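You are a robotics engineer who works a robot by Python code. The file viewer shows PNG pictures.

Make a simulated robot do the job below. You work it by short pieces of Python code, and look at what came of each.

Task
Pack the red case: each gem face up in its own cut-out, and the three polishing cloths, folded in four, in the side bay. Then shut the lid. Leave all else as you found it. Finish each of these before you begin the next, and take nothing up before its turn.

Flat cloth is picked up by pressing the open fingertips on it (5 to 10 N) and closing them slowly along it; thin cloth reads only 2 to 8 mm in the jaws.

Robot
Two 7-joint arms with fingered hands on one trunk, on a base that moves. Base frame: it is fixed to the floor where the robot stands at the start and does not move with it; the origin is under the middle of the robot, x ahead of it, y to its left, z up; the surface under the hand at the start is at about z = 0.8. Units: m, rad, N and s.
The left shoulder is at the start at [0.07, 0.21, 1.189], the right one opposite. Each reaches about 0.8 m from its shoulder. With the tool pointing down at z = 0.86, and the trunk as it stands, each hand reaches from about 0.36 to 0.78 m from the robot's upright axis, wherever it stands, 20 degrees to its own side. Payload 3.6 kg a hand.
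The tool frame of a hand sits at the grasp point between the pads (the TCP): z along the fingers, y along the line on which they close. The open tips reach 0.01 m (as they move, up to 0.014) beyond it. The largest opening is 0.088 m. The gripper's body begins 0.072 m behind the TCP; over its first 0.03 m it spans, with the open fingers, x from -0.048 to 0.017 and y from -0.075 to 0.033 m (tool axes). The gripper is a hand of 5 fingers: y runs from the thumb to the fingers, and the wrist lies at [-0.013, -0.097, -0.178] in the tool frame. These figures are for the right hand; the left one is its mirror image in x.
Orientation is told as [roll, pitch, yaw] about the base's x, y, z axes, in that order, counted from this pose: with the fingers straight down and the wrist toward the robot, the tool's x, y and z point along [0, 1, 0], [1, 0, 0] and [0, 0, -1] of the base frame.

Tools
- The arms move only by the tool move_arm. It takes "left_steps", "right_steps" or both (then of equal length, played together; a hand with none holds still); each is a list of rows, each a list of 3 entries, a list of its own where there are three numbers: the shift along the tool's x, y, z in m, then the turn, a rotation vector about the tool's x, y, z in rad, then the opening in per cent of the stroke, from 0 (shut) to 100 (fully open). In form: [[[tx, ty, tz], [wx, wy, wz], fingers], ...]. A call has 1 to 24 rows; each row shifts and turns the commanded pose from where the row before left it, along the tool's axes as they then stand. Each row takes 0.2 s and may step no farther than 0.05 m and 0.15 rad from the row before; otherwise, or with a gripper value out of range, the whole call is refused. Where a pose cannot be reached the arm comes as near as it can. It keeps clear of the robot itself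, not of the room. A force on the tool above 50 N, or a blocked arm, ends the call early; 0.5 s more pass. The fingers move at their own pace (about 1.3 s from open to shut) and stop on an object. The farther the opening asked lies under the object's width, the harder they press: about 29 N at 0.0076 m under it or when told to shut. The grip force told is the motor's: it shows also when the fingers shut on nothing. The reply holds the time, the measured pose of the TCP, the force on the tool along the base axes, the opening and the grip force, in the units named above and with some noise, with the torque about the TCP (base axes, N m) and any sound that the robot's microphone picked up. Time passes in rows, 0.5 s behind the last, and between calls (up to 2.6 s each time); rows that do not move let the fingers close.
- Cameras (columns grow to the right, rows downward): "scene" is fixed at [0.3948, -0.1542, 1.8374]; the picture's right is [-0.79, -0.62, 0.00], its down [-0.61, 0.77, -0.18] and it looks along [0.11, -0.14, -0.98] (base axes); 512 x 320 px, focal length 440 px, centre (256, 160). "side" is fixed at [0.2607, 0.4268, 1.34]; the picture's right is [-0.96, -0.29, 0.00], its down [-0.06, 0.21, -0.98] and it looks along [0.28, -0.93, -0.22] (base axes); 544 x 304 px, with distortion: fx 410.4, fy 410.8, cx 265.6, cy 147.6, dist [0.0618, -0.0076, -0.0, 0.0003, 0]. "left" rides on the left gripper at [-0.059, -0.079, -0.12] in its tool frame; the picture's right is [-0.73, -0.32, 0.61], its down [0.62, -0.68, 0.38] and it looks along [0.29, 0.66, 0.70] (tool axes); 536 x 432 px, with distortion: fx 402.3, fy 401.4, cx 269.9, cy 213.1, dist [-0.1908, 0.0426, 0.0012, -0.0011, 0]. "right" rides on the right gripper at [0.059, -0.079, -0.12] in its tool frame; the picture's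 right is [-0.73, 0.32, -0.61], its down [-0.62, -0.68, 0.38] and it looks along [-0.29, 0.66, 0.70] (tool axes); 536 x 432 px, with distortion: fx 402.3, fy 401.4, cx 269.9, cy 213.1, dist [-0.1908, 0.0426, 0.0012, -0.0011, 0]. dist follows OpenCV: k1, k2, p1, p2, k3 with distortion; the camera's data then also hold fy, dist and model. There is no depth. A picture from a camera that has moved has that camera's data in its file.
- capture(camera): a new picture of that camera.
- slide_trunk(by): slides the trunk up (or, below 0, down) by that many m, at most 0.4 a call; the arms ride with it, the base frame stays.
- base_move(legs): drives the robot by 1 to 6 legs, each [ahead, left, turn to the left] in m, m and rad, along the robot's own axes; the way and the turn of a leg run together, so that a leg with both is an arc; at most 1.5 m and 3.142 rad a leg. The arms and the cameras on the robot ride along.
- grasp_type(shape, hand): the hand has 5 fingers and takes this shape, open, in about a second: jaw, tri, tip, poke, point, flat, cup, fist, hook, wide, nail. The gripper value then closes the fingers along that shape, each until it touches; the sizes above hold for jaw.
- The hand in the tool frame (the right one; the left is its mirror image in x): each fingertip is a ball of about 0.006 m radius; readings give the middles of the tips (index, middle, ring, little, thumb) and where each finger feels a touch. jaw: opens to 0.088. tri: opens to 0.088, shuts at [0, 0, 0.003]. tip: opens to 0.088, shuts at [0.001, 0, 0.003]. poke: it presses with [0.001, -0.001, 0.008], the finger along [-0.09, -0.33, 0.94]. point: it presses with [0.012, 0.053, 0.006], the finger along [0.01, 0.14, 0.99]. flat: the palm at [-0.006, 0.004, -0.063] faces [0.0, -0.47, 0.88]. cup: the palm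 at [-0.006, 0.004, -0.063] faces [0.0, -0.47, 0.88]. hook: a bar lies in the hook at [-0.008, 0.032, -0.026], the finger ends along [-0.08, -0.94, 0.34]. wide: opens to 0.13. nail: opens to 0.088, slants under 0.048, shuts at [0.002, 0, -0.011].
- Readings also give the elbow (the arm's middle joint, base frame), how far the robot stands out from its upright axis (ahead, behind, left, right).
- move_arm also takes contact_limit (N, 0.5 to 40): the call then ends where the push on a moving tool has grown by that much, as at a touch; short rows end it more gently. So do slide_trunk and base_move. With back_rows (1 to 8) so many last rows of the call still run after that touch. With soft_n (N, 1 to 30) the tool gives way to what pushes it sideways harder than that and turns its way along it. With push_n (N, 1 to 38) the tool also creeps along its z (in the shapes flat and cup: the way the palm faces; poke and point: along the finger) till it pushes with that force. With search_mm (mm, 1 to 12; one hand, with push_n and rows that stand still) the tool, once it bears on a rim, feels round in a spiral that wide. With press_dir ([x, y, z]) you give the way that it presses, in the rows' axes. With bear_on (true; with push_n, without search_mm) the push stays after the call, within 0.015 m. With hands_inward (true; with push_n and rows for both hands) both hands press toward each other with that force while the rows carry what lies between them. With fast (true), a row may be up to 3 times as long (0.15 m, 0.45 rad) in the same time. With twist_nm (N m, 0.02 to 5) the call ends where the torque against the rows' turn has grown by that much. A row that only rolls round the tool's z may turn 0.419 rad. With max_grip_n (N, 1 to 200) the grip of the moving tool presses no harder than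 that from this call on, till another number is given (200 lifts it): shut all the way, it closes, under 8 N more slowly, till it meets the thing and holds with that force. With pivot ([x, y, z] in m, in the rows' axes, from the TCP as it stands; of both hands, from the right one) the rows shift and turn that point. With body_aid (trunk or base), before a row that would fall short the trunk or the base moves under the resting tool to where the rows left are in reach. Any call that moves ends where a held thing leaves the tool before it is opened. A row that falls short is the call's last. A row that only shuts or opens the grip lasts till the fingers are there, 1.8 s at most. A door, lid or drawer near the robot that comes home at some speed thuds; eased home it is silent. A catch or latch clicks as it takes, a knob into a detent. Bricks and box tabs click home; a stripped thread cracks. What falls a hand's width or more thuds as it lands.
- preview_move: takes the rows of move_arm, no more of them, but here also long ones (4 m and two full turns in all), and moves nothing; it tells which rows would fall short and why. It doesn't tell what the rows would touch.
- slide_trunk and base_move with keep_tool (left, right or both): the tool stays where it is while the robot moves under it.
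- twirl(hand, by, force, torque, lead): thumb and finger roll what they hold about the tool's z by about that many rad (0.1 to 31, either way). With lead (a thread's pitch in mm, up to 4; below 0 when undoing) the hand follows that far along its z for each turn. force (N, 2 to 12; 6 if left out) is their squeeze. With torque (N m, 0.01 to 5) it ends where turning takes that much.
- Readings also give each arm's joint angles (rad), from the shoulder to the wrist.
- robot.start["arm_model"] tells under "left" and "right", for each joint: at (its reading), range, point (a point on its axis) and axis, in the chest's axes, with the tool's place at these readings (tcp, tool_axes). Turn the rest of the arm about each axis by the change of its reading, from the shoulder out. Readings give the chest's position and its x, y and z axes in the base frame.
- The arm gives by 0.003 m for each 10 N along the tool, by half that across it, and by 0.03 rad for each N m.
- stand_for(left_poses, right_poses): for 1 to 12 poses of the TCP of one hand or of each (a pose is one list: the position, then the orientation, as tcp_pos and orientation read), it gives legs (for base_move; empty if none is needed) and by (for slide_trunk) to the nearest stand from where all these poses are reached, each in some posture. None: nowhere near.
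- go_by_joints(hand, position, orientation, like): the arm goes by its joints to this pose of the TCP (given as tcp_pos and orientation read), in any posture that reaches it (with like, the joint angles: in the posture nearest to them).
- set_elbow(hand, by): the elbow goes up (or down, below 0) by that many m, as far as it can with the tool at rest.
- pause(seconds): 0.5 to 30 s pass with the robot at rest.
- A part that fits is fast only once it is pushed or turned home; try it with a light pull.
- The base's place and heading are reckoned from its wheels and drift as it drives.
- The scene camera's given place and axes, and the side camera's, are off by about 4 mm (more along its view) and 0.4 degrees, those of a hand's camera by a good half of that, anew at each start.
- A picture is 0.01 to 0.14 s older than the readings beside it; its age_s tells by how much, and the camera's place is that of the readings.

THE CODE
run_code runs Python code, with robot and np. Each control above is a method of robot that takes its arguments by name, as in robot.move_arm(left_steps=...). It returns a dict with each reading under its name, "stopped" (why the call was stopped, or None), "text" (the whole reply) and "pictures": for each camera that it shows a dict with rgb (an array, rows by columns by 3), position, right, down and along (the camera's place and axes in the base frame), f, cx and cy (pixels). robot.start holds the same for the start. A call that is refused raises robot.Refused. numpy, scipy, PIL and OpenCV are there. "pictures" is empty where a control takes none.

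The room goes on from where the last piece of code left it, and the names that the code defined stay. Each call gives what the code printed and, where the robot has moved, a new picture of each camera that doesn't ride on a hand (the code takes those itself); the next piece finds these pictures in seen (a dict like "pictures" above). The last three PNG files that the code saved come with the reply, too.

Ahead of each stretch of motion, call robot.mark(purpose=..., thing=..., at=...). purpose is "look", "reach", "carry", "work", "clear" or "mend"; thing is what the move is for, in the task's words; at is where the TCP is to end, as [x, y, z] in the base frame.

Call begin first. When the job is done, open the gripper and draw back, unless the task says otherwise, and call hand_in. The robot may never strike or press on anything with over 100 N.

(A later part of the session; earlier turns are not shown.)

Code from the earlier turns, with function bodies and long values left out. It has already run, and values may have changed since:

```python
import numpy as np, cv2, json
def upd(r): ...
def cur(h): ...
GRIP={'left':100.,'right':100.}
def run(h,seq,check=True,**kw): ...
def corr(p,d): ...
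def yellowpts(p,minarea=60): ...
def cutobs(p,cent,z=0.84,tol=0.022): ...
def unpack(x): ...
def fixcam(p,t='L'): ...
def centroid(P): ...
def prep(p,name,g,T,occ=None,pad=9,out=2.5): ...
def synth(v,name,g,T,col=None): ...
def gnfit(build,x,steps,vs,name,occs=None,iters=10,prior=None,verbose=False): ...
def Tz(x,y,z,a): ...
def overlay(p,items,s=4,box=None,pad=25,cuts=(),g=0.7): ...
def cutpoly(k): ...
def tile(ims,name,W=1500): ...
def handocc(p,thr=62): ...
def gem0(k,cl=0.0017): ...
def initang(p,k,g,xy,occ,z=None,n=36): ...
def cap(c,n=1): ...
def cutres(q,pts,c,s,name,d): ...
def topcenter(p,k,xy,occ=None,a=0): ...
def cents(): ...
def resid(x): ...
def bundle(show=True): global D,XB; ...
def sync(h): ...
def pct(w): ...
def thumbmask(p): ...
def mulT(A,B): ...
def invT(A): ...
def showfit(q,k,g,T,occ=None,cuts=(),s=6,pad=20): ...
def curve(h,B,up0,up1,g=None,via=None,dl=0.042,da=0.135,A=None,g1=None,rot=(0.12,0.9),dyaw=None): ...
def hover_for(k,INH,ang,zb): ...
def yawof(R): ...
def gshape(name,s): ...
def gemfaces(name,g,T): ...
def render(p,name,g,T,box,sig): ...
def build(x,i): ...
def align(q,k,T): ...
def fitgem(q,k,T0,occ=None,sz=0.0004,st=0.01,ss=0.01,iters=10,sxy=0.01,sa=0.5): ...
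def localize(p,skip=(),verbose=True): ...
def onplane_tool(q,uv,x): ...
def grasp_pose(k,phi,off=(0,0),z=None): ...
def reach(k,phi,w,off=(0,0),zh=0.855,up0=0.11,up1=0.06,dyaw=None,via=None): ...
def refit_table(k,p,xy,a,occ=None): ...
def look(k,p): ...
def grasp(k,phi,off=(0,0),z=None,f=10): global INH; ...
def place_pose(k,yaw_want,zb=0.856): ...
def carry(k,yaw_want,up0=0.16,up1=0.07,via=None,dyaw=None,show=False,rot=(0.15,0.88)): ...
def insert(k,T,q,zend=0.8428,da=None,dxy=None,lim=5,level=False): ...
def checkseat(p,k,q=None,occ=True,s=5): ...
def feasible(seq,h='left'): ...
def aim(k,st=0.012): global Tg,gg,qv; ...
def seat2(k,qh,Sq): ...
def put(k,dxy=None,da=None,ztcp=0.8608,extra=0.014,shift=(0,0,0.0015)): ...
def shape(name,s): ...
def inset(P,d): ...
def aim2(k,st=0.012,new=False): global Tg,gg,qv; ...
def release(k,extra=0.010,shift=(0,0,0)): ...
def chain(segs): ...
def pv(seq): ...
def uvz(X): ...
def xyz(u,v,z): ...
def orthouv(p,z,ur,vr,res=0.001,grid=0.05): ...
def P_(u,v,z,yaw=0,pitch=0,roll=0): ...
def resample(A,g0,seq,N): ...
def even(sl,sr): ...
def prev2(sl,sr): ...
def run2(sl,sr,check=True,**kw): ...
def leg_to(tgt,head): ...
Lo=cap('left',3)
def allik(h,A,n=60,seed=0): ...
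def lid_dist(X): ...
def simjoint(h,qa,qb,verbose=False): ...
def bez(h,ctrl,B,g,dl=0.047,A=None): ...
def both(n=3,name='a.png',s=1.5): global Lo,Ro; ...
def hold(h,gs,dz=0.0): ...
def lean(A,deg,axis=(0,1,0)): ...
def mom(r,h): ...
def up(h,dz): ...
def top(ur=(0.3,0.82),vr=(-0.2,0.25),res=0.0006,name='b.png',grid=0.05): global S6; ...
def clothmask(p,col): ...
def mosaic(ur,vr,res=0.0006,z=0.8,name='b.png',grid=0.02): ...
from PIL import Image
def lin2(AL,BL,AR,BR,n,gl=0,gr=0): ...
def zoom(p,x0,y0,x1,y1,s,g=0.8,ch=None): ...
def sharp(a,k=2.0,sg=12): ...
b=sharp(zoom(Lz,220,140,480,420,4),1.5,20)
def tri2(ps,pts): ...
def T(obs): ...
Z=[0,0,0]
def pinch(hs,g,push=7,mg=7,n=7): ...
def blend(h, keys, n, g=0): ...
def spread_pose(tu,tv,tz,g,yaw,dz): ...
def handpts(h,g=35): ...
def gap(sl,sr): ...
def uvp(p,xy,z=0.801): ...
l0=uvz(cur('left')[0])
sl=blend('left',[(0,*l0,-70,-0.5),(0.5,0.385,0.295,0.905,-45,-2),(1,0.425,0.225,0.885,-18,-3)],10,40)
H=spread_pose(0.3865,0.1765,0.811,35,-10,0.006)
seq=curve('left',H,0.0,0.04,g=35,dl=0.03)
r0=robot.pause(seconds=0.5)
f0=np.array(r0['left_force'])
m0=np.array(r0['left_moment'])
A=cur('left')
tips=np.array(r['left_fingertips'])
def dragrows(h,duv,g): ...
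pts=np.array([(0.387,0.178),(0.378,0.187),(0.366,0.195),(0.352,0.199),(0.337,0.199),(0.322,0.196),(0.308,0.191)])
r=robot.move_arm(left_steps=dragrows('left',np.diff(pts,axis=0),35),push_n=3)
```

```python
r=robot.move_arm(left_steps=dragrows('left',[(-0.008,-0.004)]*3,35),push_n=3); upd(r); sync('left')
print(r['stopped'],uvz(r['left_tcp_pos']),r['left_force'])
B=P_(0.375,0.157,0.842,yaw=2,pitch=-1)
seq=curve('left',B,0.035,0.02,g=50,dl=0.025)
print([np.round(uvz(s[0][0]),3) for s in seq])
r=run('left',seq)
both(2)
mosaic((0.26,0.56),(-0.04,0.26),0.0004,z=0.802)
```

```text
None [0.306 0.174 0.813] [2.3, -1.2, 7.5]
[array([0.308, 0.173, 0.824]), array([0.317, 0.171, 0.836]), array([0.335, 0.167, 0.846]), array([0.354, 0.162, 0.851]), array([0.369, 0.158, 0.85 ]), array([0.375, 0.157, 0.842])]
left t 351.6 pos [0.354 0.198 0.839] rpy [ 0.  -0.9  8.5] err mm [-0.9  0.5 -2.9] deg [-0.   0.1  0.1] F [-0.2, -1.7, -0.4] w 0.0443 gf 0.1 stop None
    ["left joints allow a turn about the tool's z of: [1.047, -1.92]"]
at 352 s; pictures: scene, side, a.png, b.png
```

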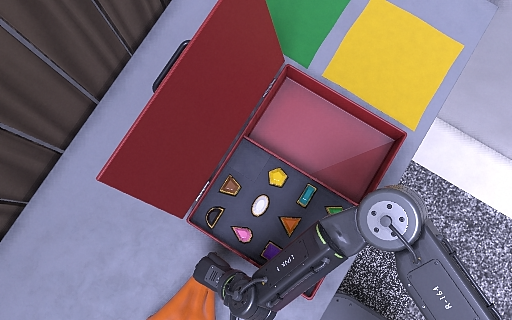

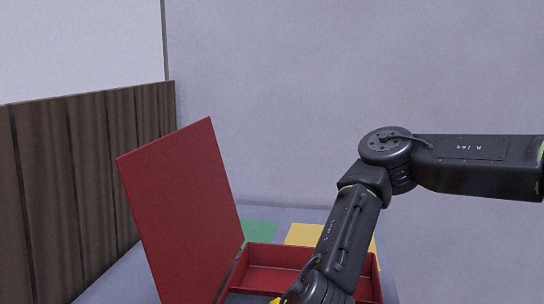

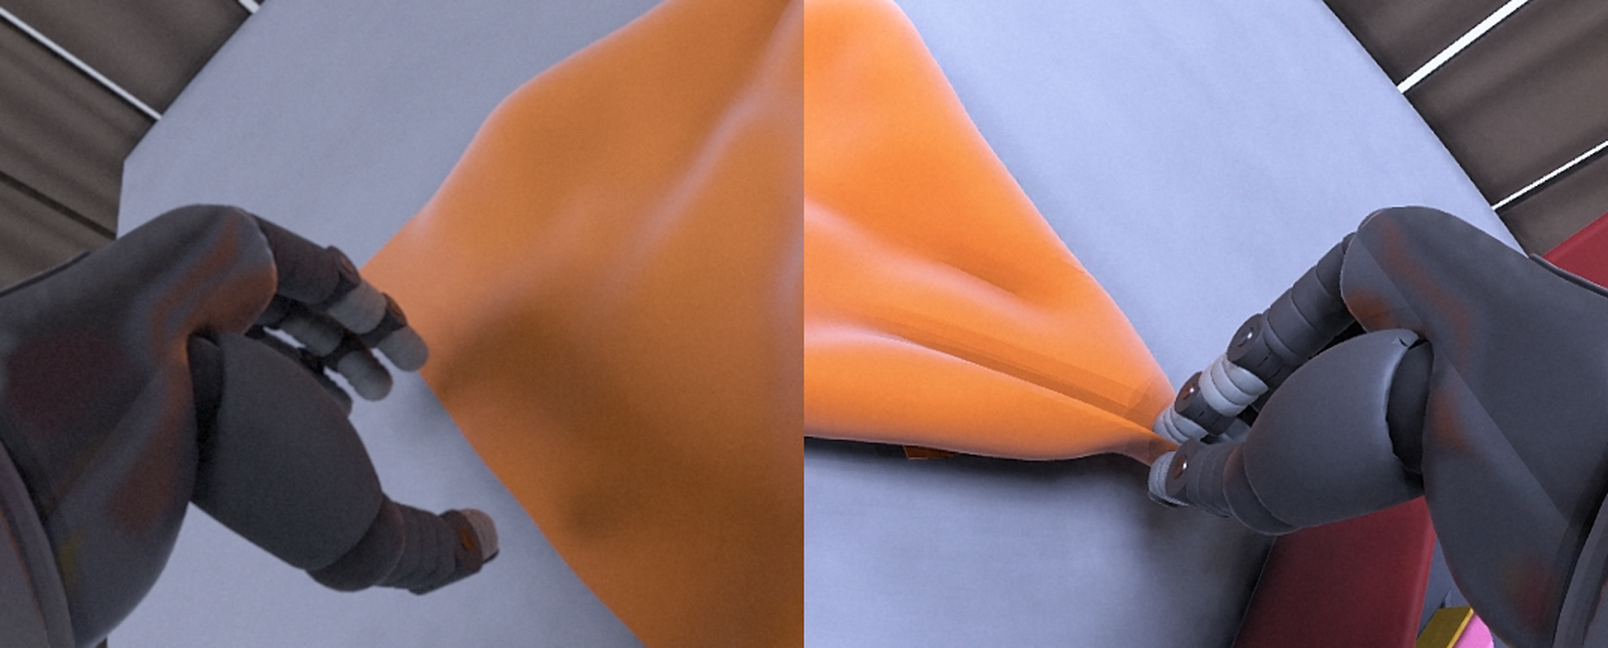

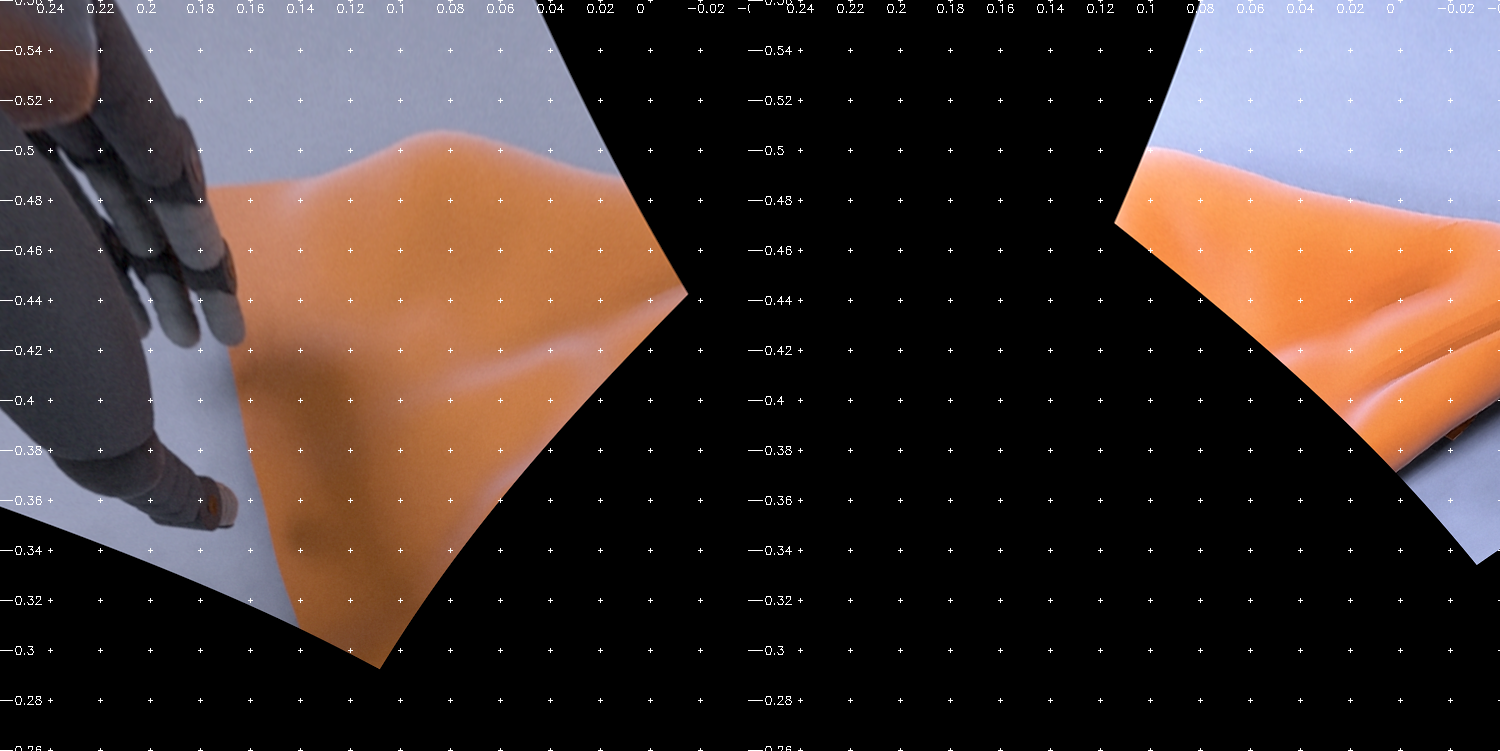

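```python
def base_ft(hs):
    r0=robot.pause(seconds=0.5); upd(r0)
    return {h:(np.array(r0.get(h+'_mean force',r0[h+'_force'])),np.array(r0[h+'_moment'])) for h in hs}
def cop(r,h,b):
    A=cur(h); dF=A[1].T@(np.array(r.get(h+'_mean force',r[h+'_force']) if False else r[h+'_force'])-b[h][0]); dM=A[1].T@(np.array(r[h+'_moment'])-b[h][1])
    # contact at z=0.009 in the tool frame
    y=(dM[0]+0.009*dF[1])/dF[2]; x=-(dM[1]-0.009*dF[0])/dF[2]
    tips=np.array(r[h+'_fingertips'])
    print(h,'dF tool',dF,'cop x,y mm',round(x*1e3,1),round(y*1e3,1),'tips z',(tips@A[1].T+np.array(r[h+'_tcp_pos']))[:,2].round(4).tolist(),'y',tips[:,1].tolist())
    return x,y
sync('left')
seq=[(P_(0.367,0.139,z,yaw=12,pitch=-1.5),50) for z in (0.826,0.8135)]
r=run('left',seq)
b={'left':(np.array(r['left_force']),np.array(r['left_moment']))}
r=robot.move_arm(left_steps=[[Z,Z,50]]*5,push_n=8,bear_on=True); upd(r); sync('left')
cop(r,'left',b)
both(1)
```

```text
Traceback (most recent call last):
  File "code160", line 13, in <module>
    r=run('left',seq)
  File "code9", line 38, in run
    r=upd(robot.move_arm(**{h+'_steps':rows},**kw)); LOG.append(r['text'])
          ~~~~~~~~~~~~~~^^^^^^^^^^^^^^^^^^^^^^^^^^
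Refused: row 1 steps farther than a row can; nothing moved
at 352 s; pictures: scene, side
```

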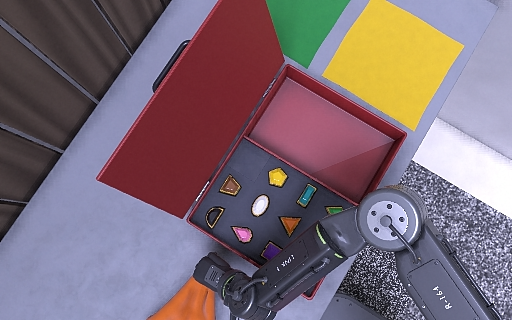

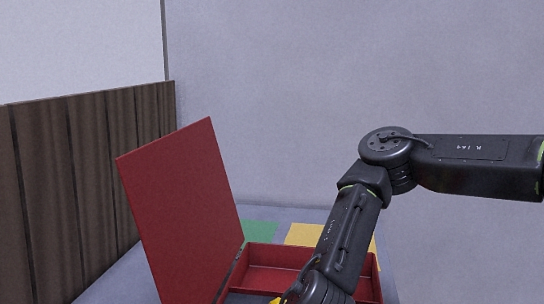

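```python
sync('left')
seq=[(P_(u,v,z,yaw=y,pitch=-1.5),50) for u,v,z,y in ((0.371,0.146,0.833,7),(0.367,0.139,0.823,12),(0.367,0.139,0.8135,12))]
r=run('left',seq)
b={'left':(np.array(r['left_force']),np.array(r['left_moment']))}
r=robot.move_arm(left_steps=[[Z,Z,50]]*5,push_n=8,bear_on=True); upd(r); sync('left')
cop(r,'left',b)
both(1)
```

```text
left t 352.7 pos [0.349 0.179 0.813] rpy [-0.2 -1.3 18.4] err mm [ 0.1 -0.3 -0.1] deg [-0.3  0.1 -0. ] F [0.1, -1.4, -0.2] w 0.0443 gf 0.0 stop None
    ["left joints allow a turn about the tool's z of: [1.222, -1.571]"]
left dF tool [  0.832  -0.438 -10.813] cop x,y mm -4.6 -23.3 tips z [0.8084, 0.8093, 0.8117, 0.8213, 0.8084] y [0.0282, 0.0278, 0.0272, 0.0302, -0.0293]
at 354 s; pictures: scene, side, a.png
```

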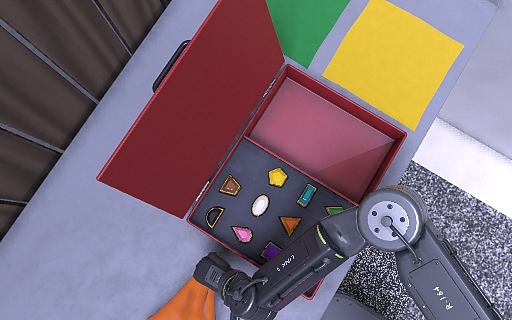

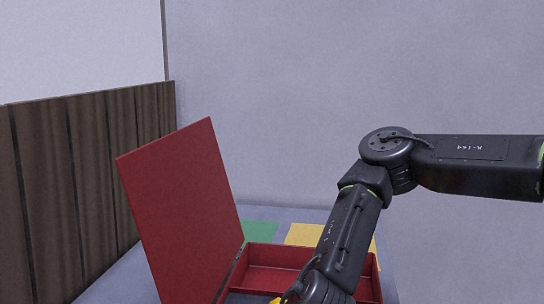

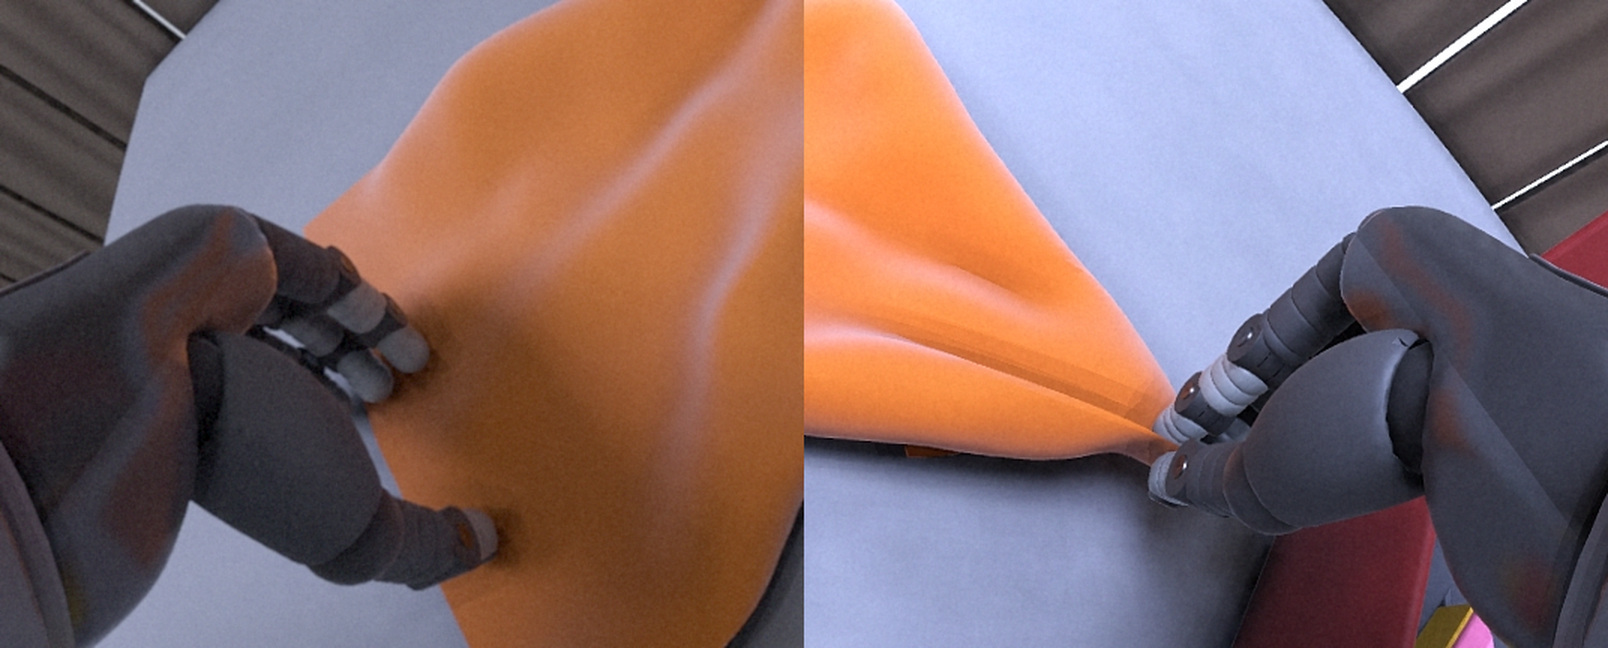

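```python
A=cur('left'); B=P_(0.367,0.139,0.81,yaw=12,pitch=-0.5)
from scipy.spatial.transform import Rotation as Rot
w=Rot.from_matrix(P_(0,0,0,yaw=12,pitch=-1.5)[1].T@B[1]).as_rotvec(); print(w)
r=robot.move_arm(left_steps=[[Z,list(map(float,w)),50]]+[[Z,Z,50]]*3,push_n=10,bear_on=True); upd(r); sync('left')
cop(r,'left',b)
```

```text
[ 0.017 -0.     0.   ]
left dF tool [ 0.839 -0.082 -9.305] cop x,y mm 1.5 -20.7 tips z [0.8075, 0.8083, 0.8107, 0.8202, 0.8075] y [0.0282, 0.0278, 0.0272, 0.0302, -0.0285]
at 355 s; pictures: scene, side
```

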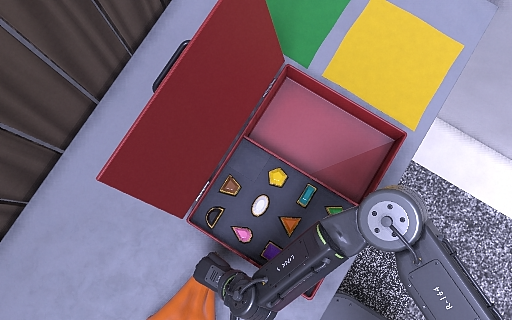

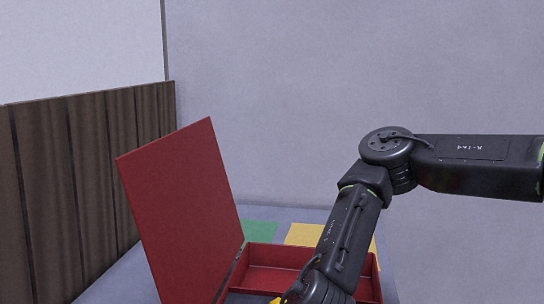

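```python
print(np.degrees(r['left_orientation']),r['left_tcp_pos'],r['left_moment'],b['left'],r['left_force'],r.get('left_mean force'),r['left_fingertips'])
A=cur('left'); print(A[1][2], P_(0,0,0,yaw=12,pitch=-1.5)[1][2], B[1][2])
```

```text
[-0.286 -0.286 18.277] [0.349, 0.1786, 0.8107] [0.2, 0.31, 0.22] (array([ 0.1, -1.4, -0.2]), array([0.24, 0.12, 0.26])) [-0.3, -0.6, 9.1] [-0.87, -0.16, 8.6] [[-0.0054, 0.0282, 0.0034], [0.0093, 0.0278, 0.0025], [0.0235, 0.0272, 0.0], [0.0362, 0.0302, -0.0095], [-0.0002, -0.0285, 0.0031]]
[-0.005  0.005 -1.   ] [ 0.     0.026 -1.   ] [ 0.     0.009 -1.   ]
at 355 s; pictures: none, as the robot has not moved
```

```python
r=robot.move_arm(left_steps=[[Z,Z,0]]*8,push_n=10,max_grip_n=7); upd(r); sync('left'); GRIP['left']=0
print(r['stopped'],r['time'],uvz(r['left_tcp_pos']),r['left_force'],r['left_grip_width'],r['left_gripper_force'],r['left_fingertips'])
both(2)
c=sharp(zoom(Lo,200,180,440,420,4,0.6),1.0,20); Image.fromarray(c).save('c.png')
```

```text
None 357.6 [0.367 0.138 0.81 ] [-1.7, -2.4, 8.9] 0.0 6.9 [[-0.0046, 0.0001, 0.0035], [0.0094, -0.0005, 0.0035], [0.0232, -0.0002, 0.0003], [0.0355, 0.0, -0.0109], [0.0004, -0.0105, 0.002]]
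at 358 s; pictures: scene, side, a.png, c.png
```

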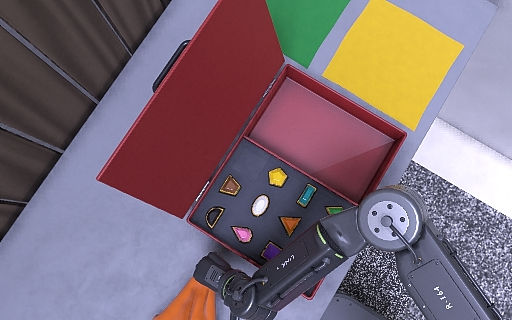

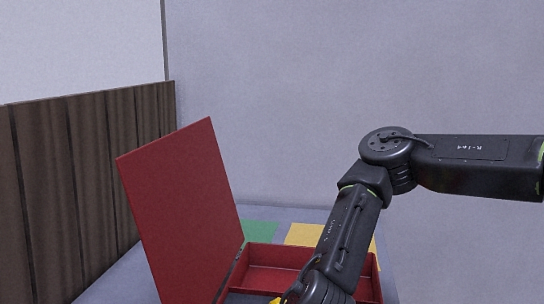

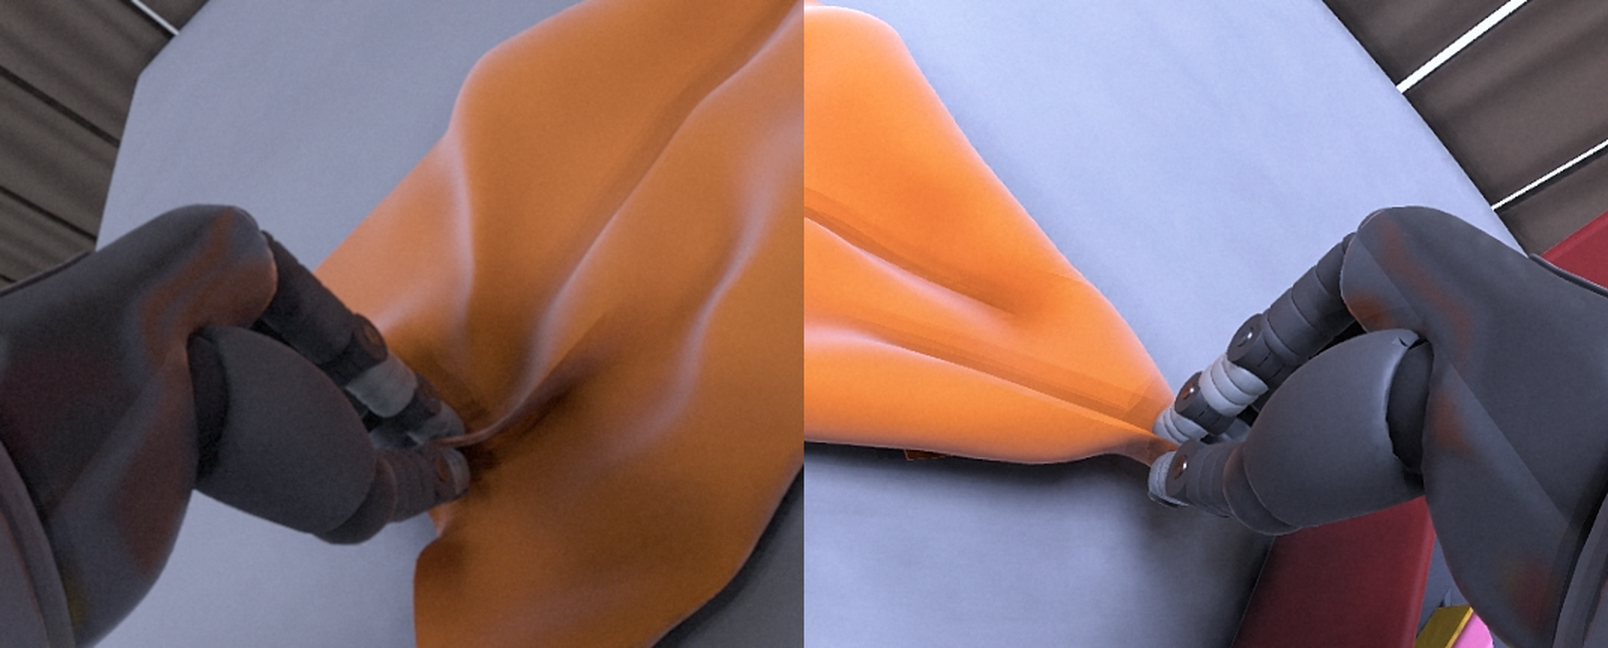

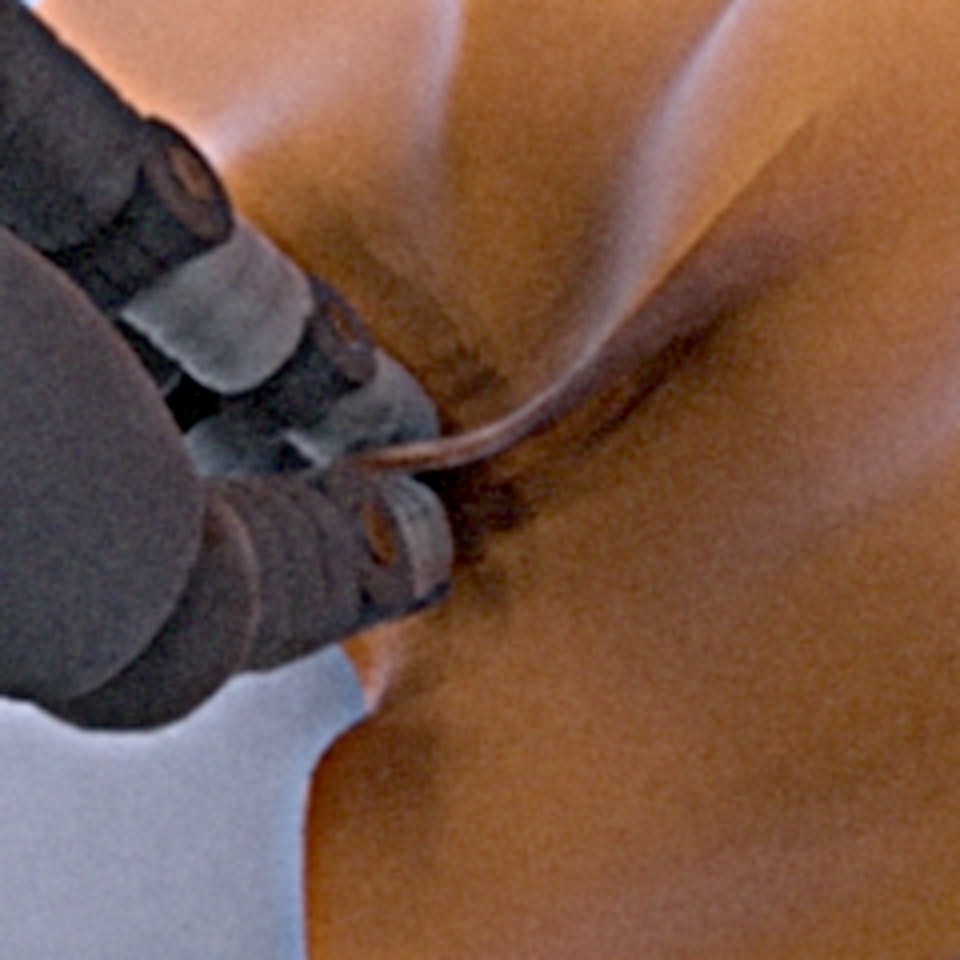

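```python
sync('left');sync('right')
l0=uvz(cur('left')[0]); r0=uvz(cur('right')[0])
sl=blend('left',[(0,*l0,12,-0.3),(0.25,0.370,0.139,0.84,11,-0.5),(0.6,0.42,0.148,0.91,5,-0.5),(1,0.50,0.154,0.965,0,-0.5)],14,0)
sr=blend('right',[(0,*r0,5,-0.5),(0.25,0.421,-0.068,0.855,5,-0.5),(0.6,0.45,-0.068,0.912,3,-0.5),(1,0.50,-0.066,0.965,0,-0.5)],14,0)
print([round(float(np.linalg.norm(a[0][0]-b_[0][0])),3) for a,b_ in zip(sl,sr)],gap(sl,sr))
robot.mark(purpose='work',thing='orange polishing cloth (first fold)',at=list(map(float,sr[-1][0][0])))
r=run2(sl,sr)
both(1);both(1)
top((0.3,0.7),(-0.2,0.25),0.0006)
```

```text
[0.216, 0.215, 0.214, 0.214, 0.214, 0.215, 0.217, 0.218, 0.218, 0.219, 0.219, 0.22, 0.22, 0.22] [0.045 0.044 0.043 0.043 0.045 0.047 0.049 0.051 0.052 0.053 0.054 0.054 0.055 0.055]
left uvz [0.5   0.154 0.962] err [-0.  -0.2 -2.7] rpy [ 0.3 -0.5  6.9] F [-0.1, -1.3, -0.7] w 0.0 gf 7.3 elbow [0.222 0.388 1.203] touch None
right uvz [ 0.501 -0.066  0.964] err [ 1.3 -0.2 -0.6] rpy [ 0.2 -0.2  6.3] F [-0.3, -0.2, -0.6] w 0.0 gf 7.6 elbow [ 0.229 -0.302  1.22 ] touch None
t 361.4 stop None ['stands out: [0.66, 0.27, 0.43, 0.41]']
at 366 s; pictures: scene, side, a.png, b.png
```

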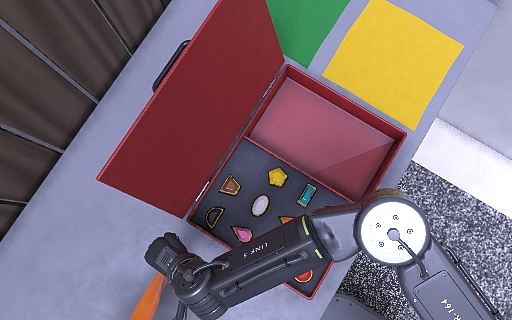

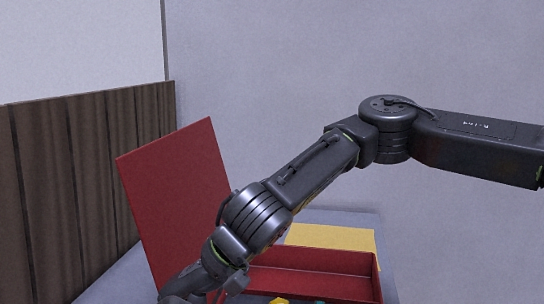

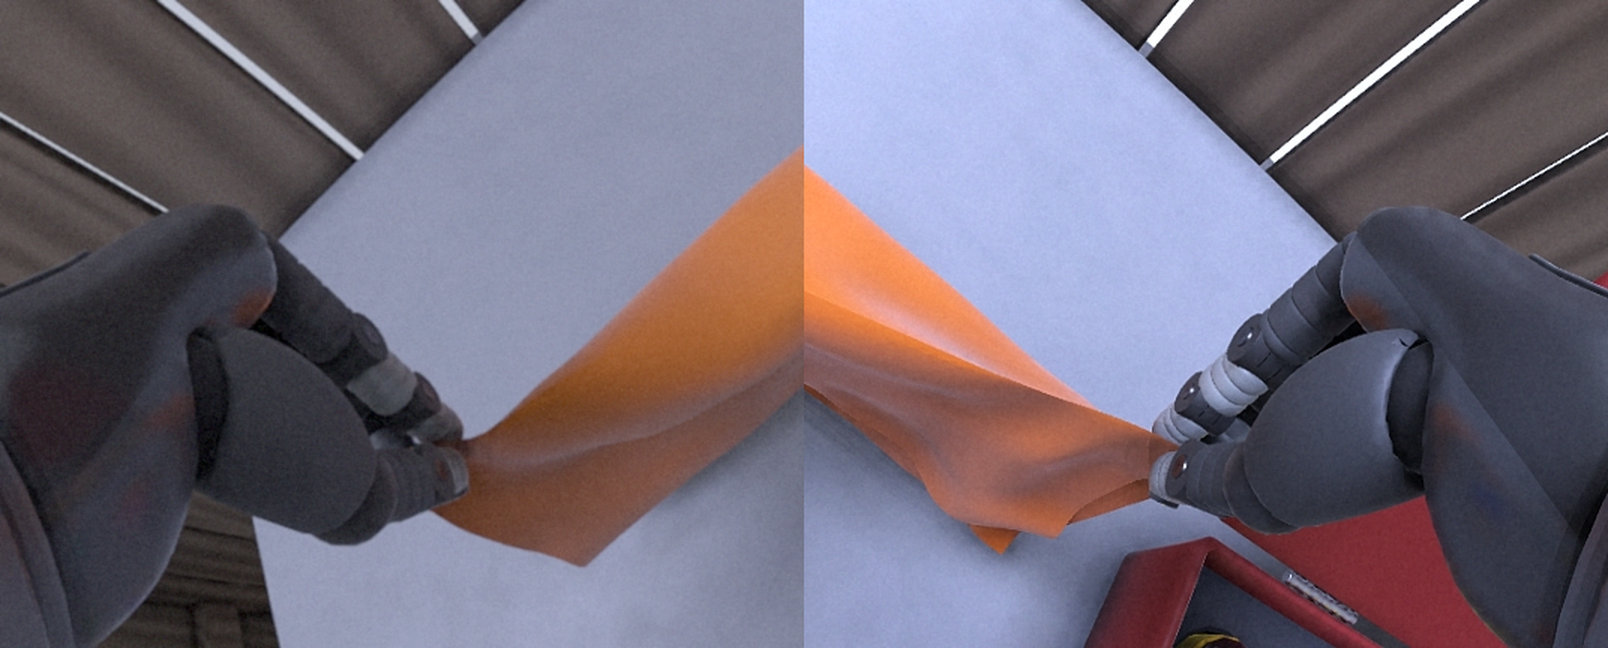

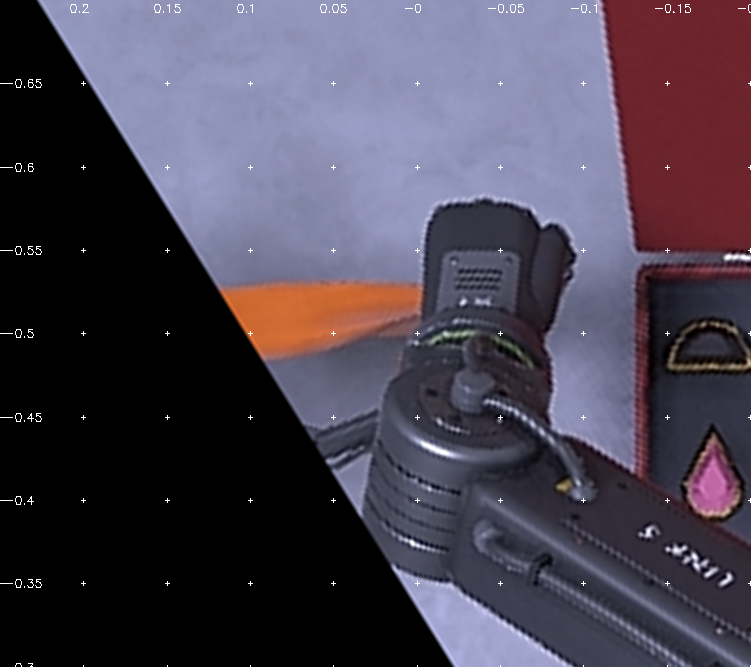

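```python
sync('left');sync('right')
prof=[(0.502,0.953),(0.495,0.940),(0.482,0.929),(0.466,0.918),(0.449,0.905),(0.432,0.890),(0.415,0.875),(0.398,0.860),(0.381,0.847),(0.364,0.837),(0.347,0.830),(0.332,0.826),(0.322,0.822)]
sl=[(P_(u,0.160 if i else 0.157,z,yaw=0,pitch=-0.5),0) for i,(u,z) in enumerate(prof)]
sr=[(P_(u,-0.067,z,yaw=0,pitch=-0.5),0) for u,z in prof]
robot.mark(purpose='work',thing='orange polishing cloth (first fold)',at=list(map(float,sr[-1][0][0])))
r=run2(sl,sr)
both(2)
mosaic((0.26,0.52),(-0.12,0.24),0.0005,z=0.803)
```

```text
left uvz [0.322 0.162 0.822] err [ 0.2  1.5 -0.5] rpy [ 0.  -0.6  6.2] F [0.4, -1.2, 0.0] w 0.0 gf 6.8 elbow [0.18  0.438 1.119] touch None
right uvz [ 0.322 -0.067  0.821] err [ 0.2 -0.3 -0.6] rpy [-0.2 -0.5  6.3] F [0.5, 0.6, 0.0] w 0.0 gf 7.2 elbow [ 0.208 -0.337  1.135] touch None
t 369.7 stop None ['stands out: [0.48, 0.27, 0.48, 0.44]']
at 370 s; pictures: scene, side, a.png, b.png
```

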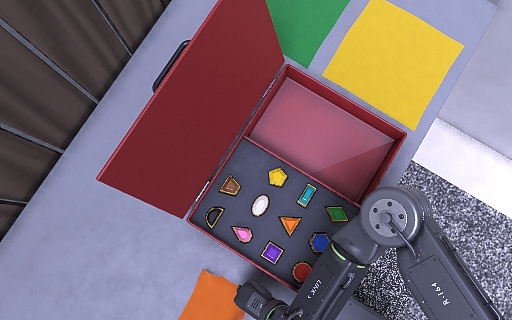

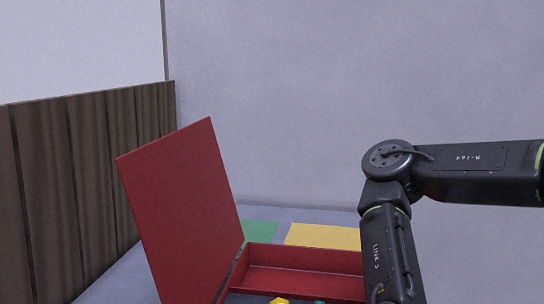

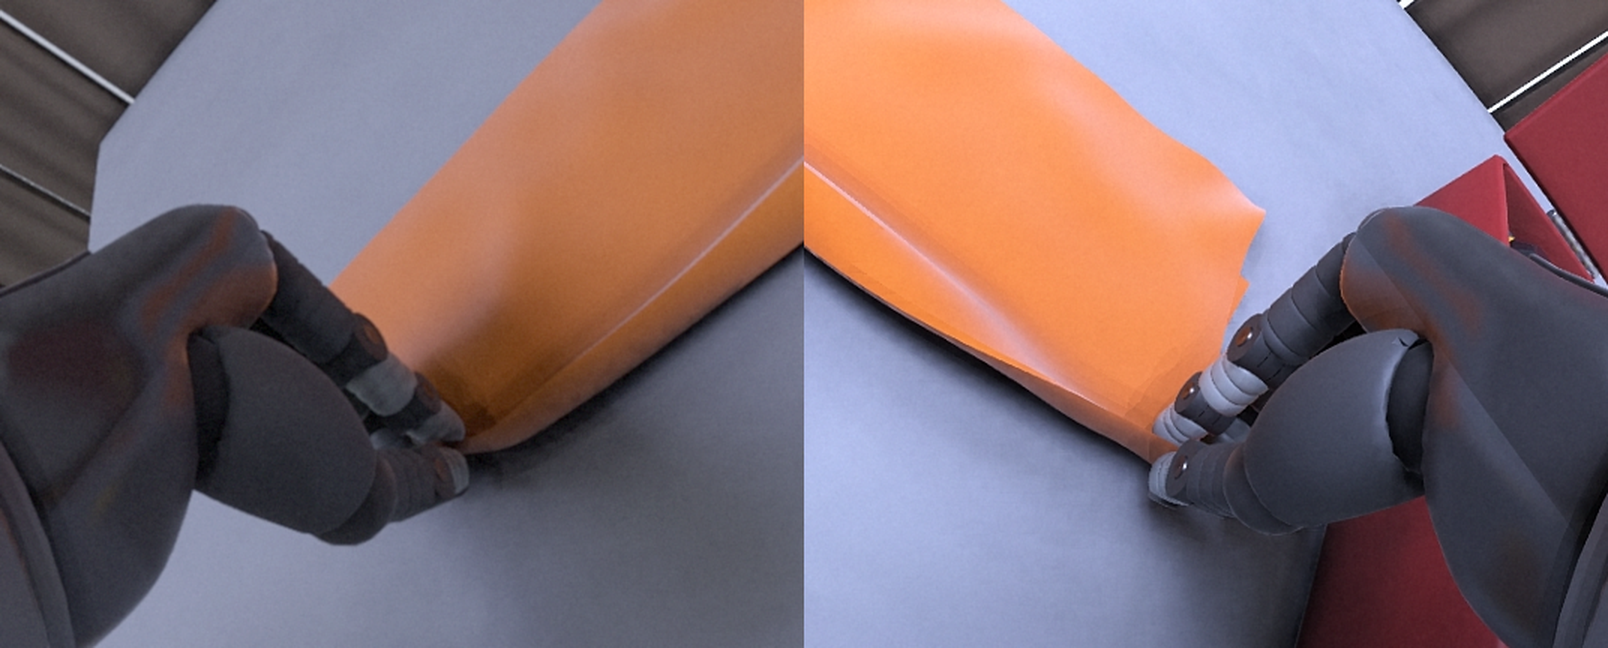

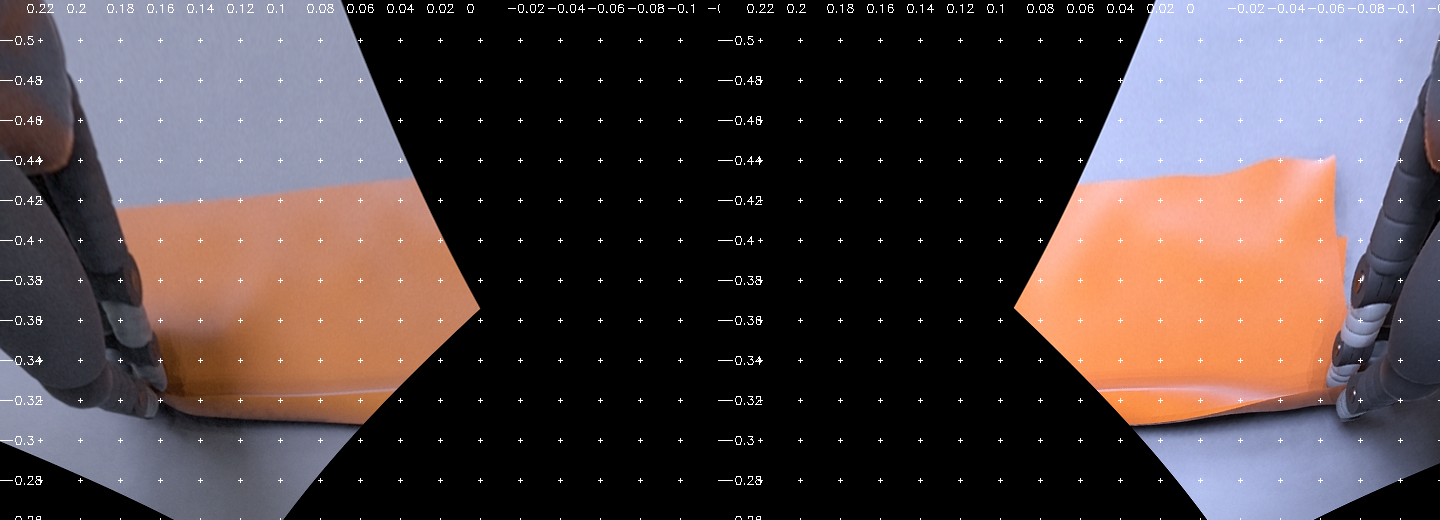

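```python
Rz=cap('right',6)
c=sharp(zoom(Rz,150,60,370,300,5,1.0),2.5,25); Image.fromarray(c).save('c.png')
top((0.28,0.5),(-0.14,0.1),0.0003,grid=0.02)
```

```text
at 370 s; pictures: c.png, b.png
```

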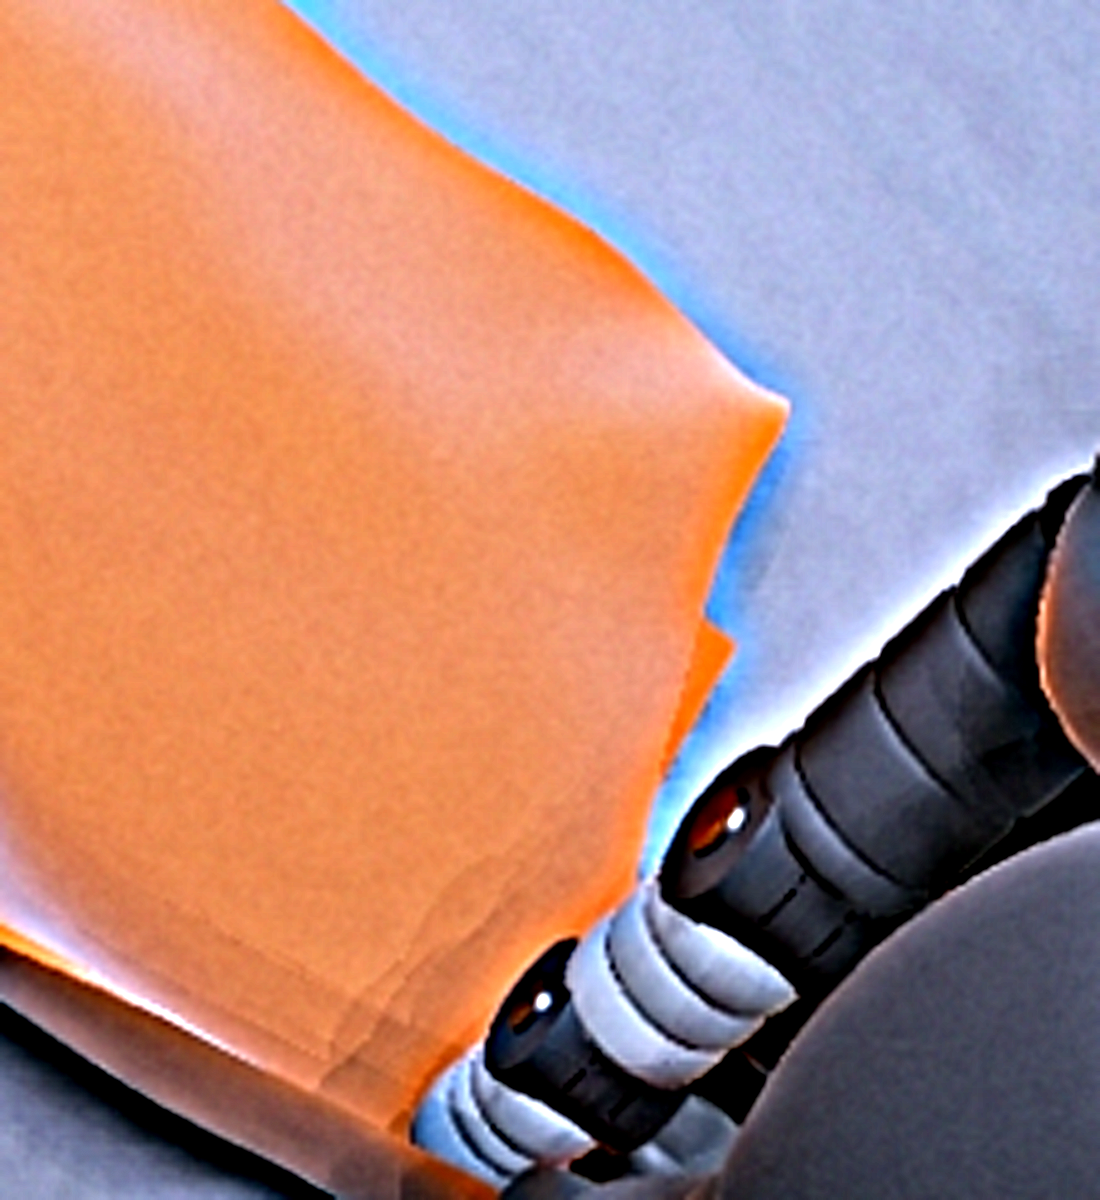

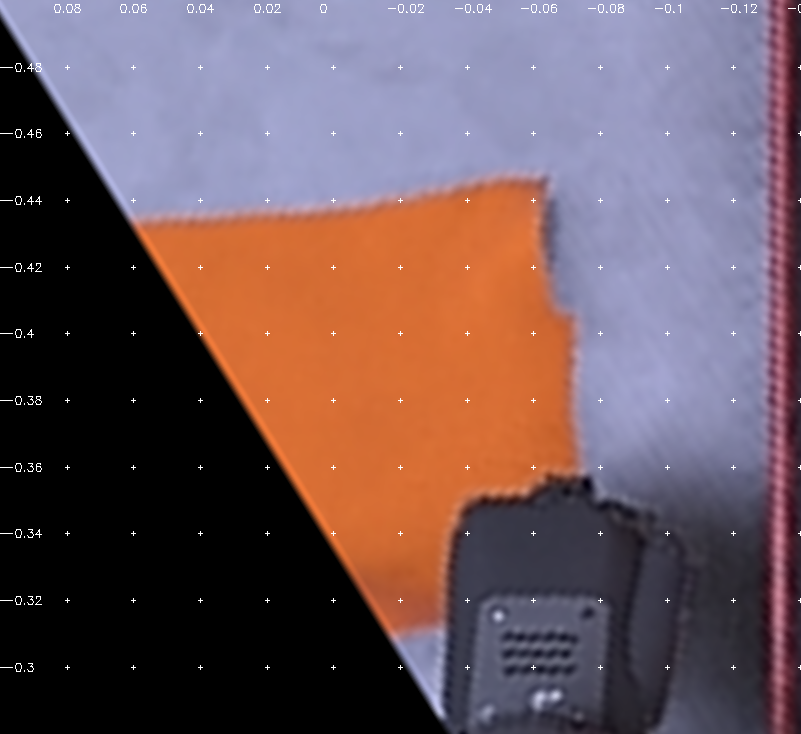

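```python
prof=[(0.322,0.838),(0.318,0.862),(0.312,0.890),(0.305,0.918),(0.299,0.940),(0.296,0.952),(0.296,0.955),(0.296,0.955),(0.299,0.948),(0.308,0.936),(0.322,0.925),(0.338,0.913),(0.355,0.900),(0.372,0.886),(0.389,0.871),(0.406,0.857),(0.423,0.845),(0.440,0.836),(0.455,0.829),(0.466,0.825),(0.472,0.822)]
sl=[(P_(u,0.161,z,yaw=0,pitch=-0.5),0) for u,z in prof]
sr=[(P_(u,-0.067,z,yaw=0,pitch=-0.5),0) for u,z in prof]
robot.mark(purpose='mend',thing='orange polishing cloth (first fold)',at=list(map(float,sr[-1][0][0])))
r=run2(sl,sr)
both(2)
mosaic((0.28,0.54),(-0.12,0.24),0.0005,z=0.803)
top((0.28,0.55),(-0.14,0.15),0.0004,grid=0.02,name='c.png')
```

```text
left uvz [0.472 0.162 0.822] err [-0.1  1.   0.1] rpy [ 0.  -0.4  6.1] F [-0.1, -1.5, -0.3] w 0.0 gf 6.3 elbow [0.224 0.379 1.145] touch None
right uvz [ 0.472 -0.067  0.823] err [-0.3 -0.   0.5] rpy [-0.2 -0.4  6.3] F [-0.5, -0.2, -0.1] w 0.0 gf 6.9 elbow [ 0.237 -0.284  1.158] touch None
t 374.5 stop None ['stands out: [0.63, 0.27, 0.42, 0.39]']
at 374 s; pictures: scene, side, a.png, b.png, c.png
```

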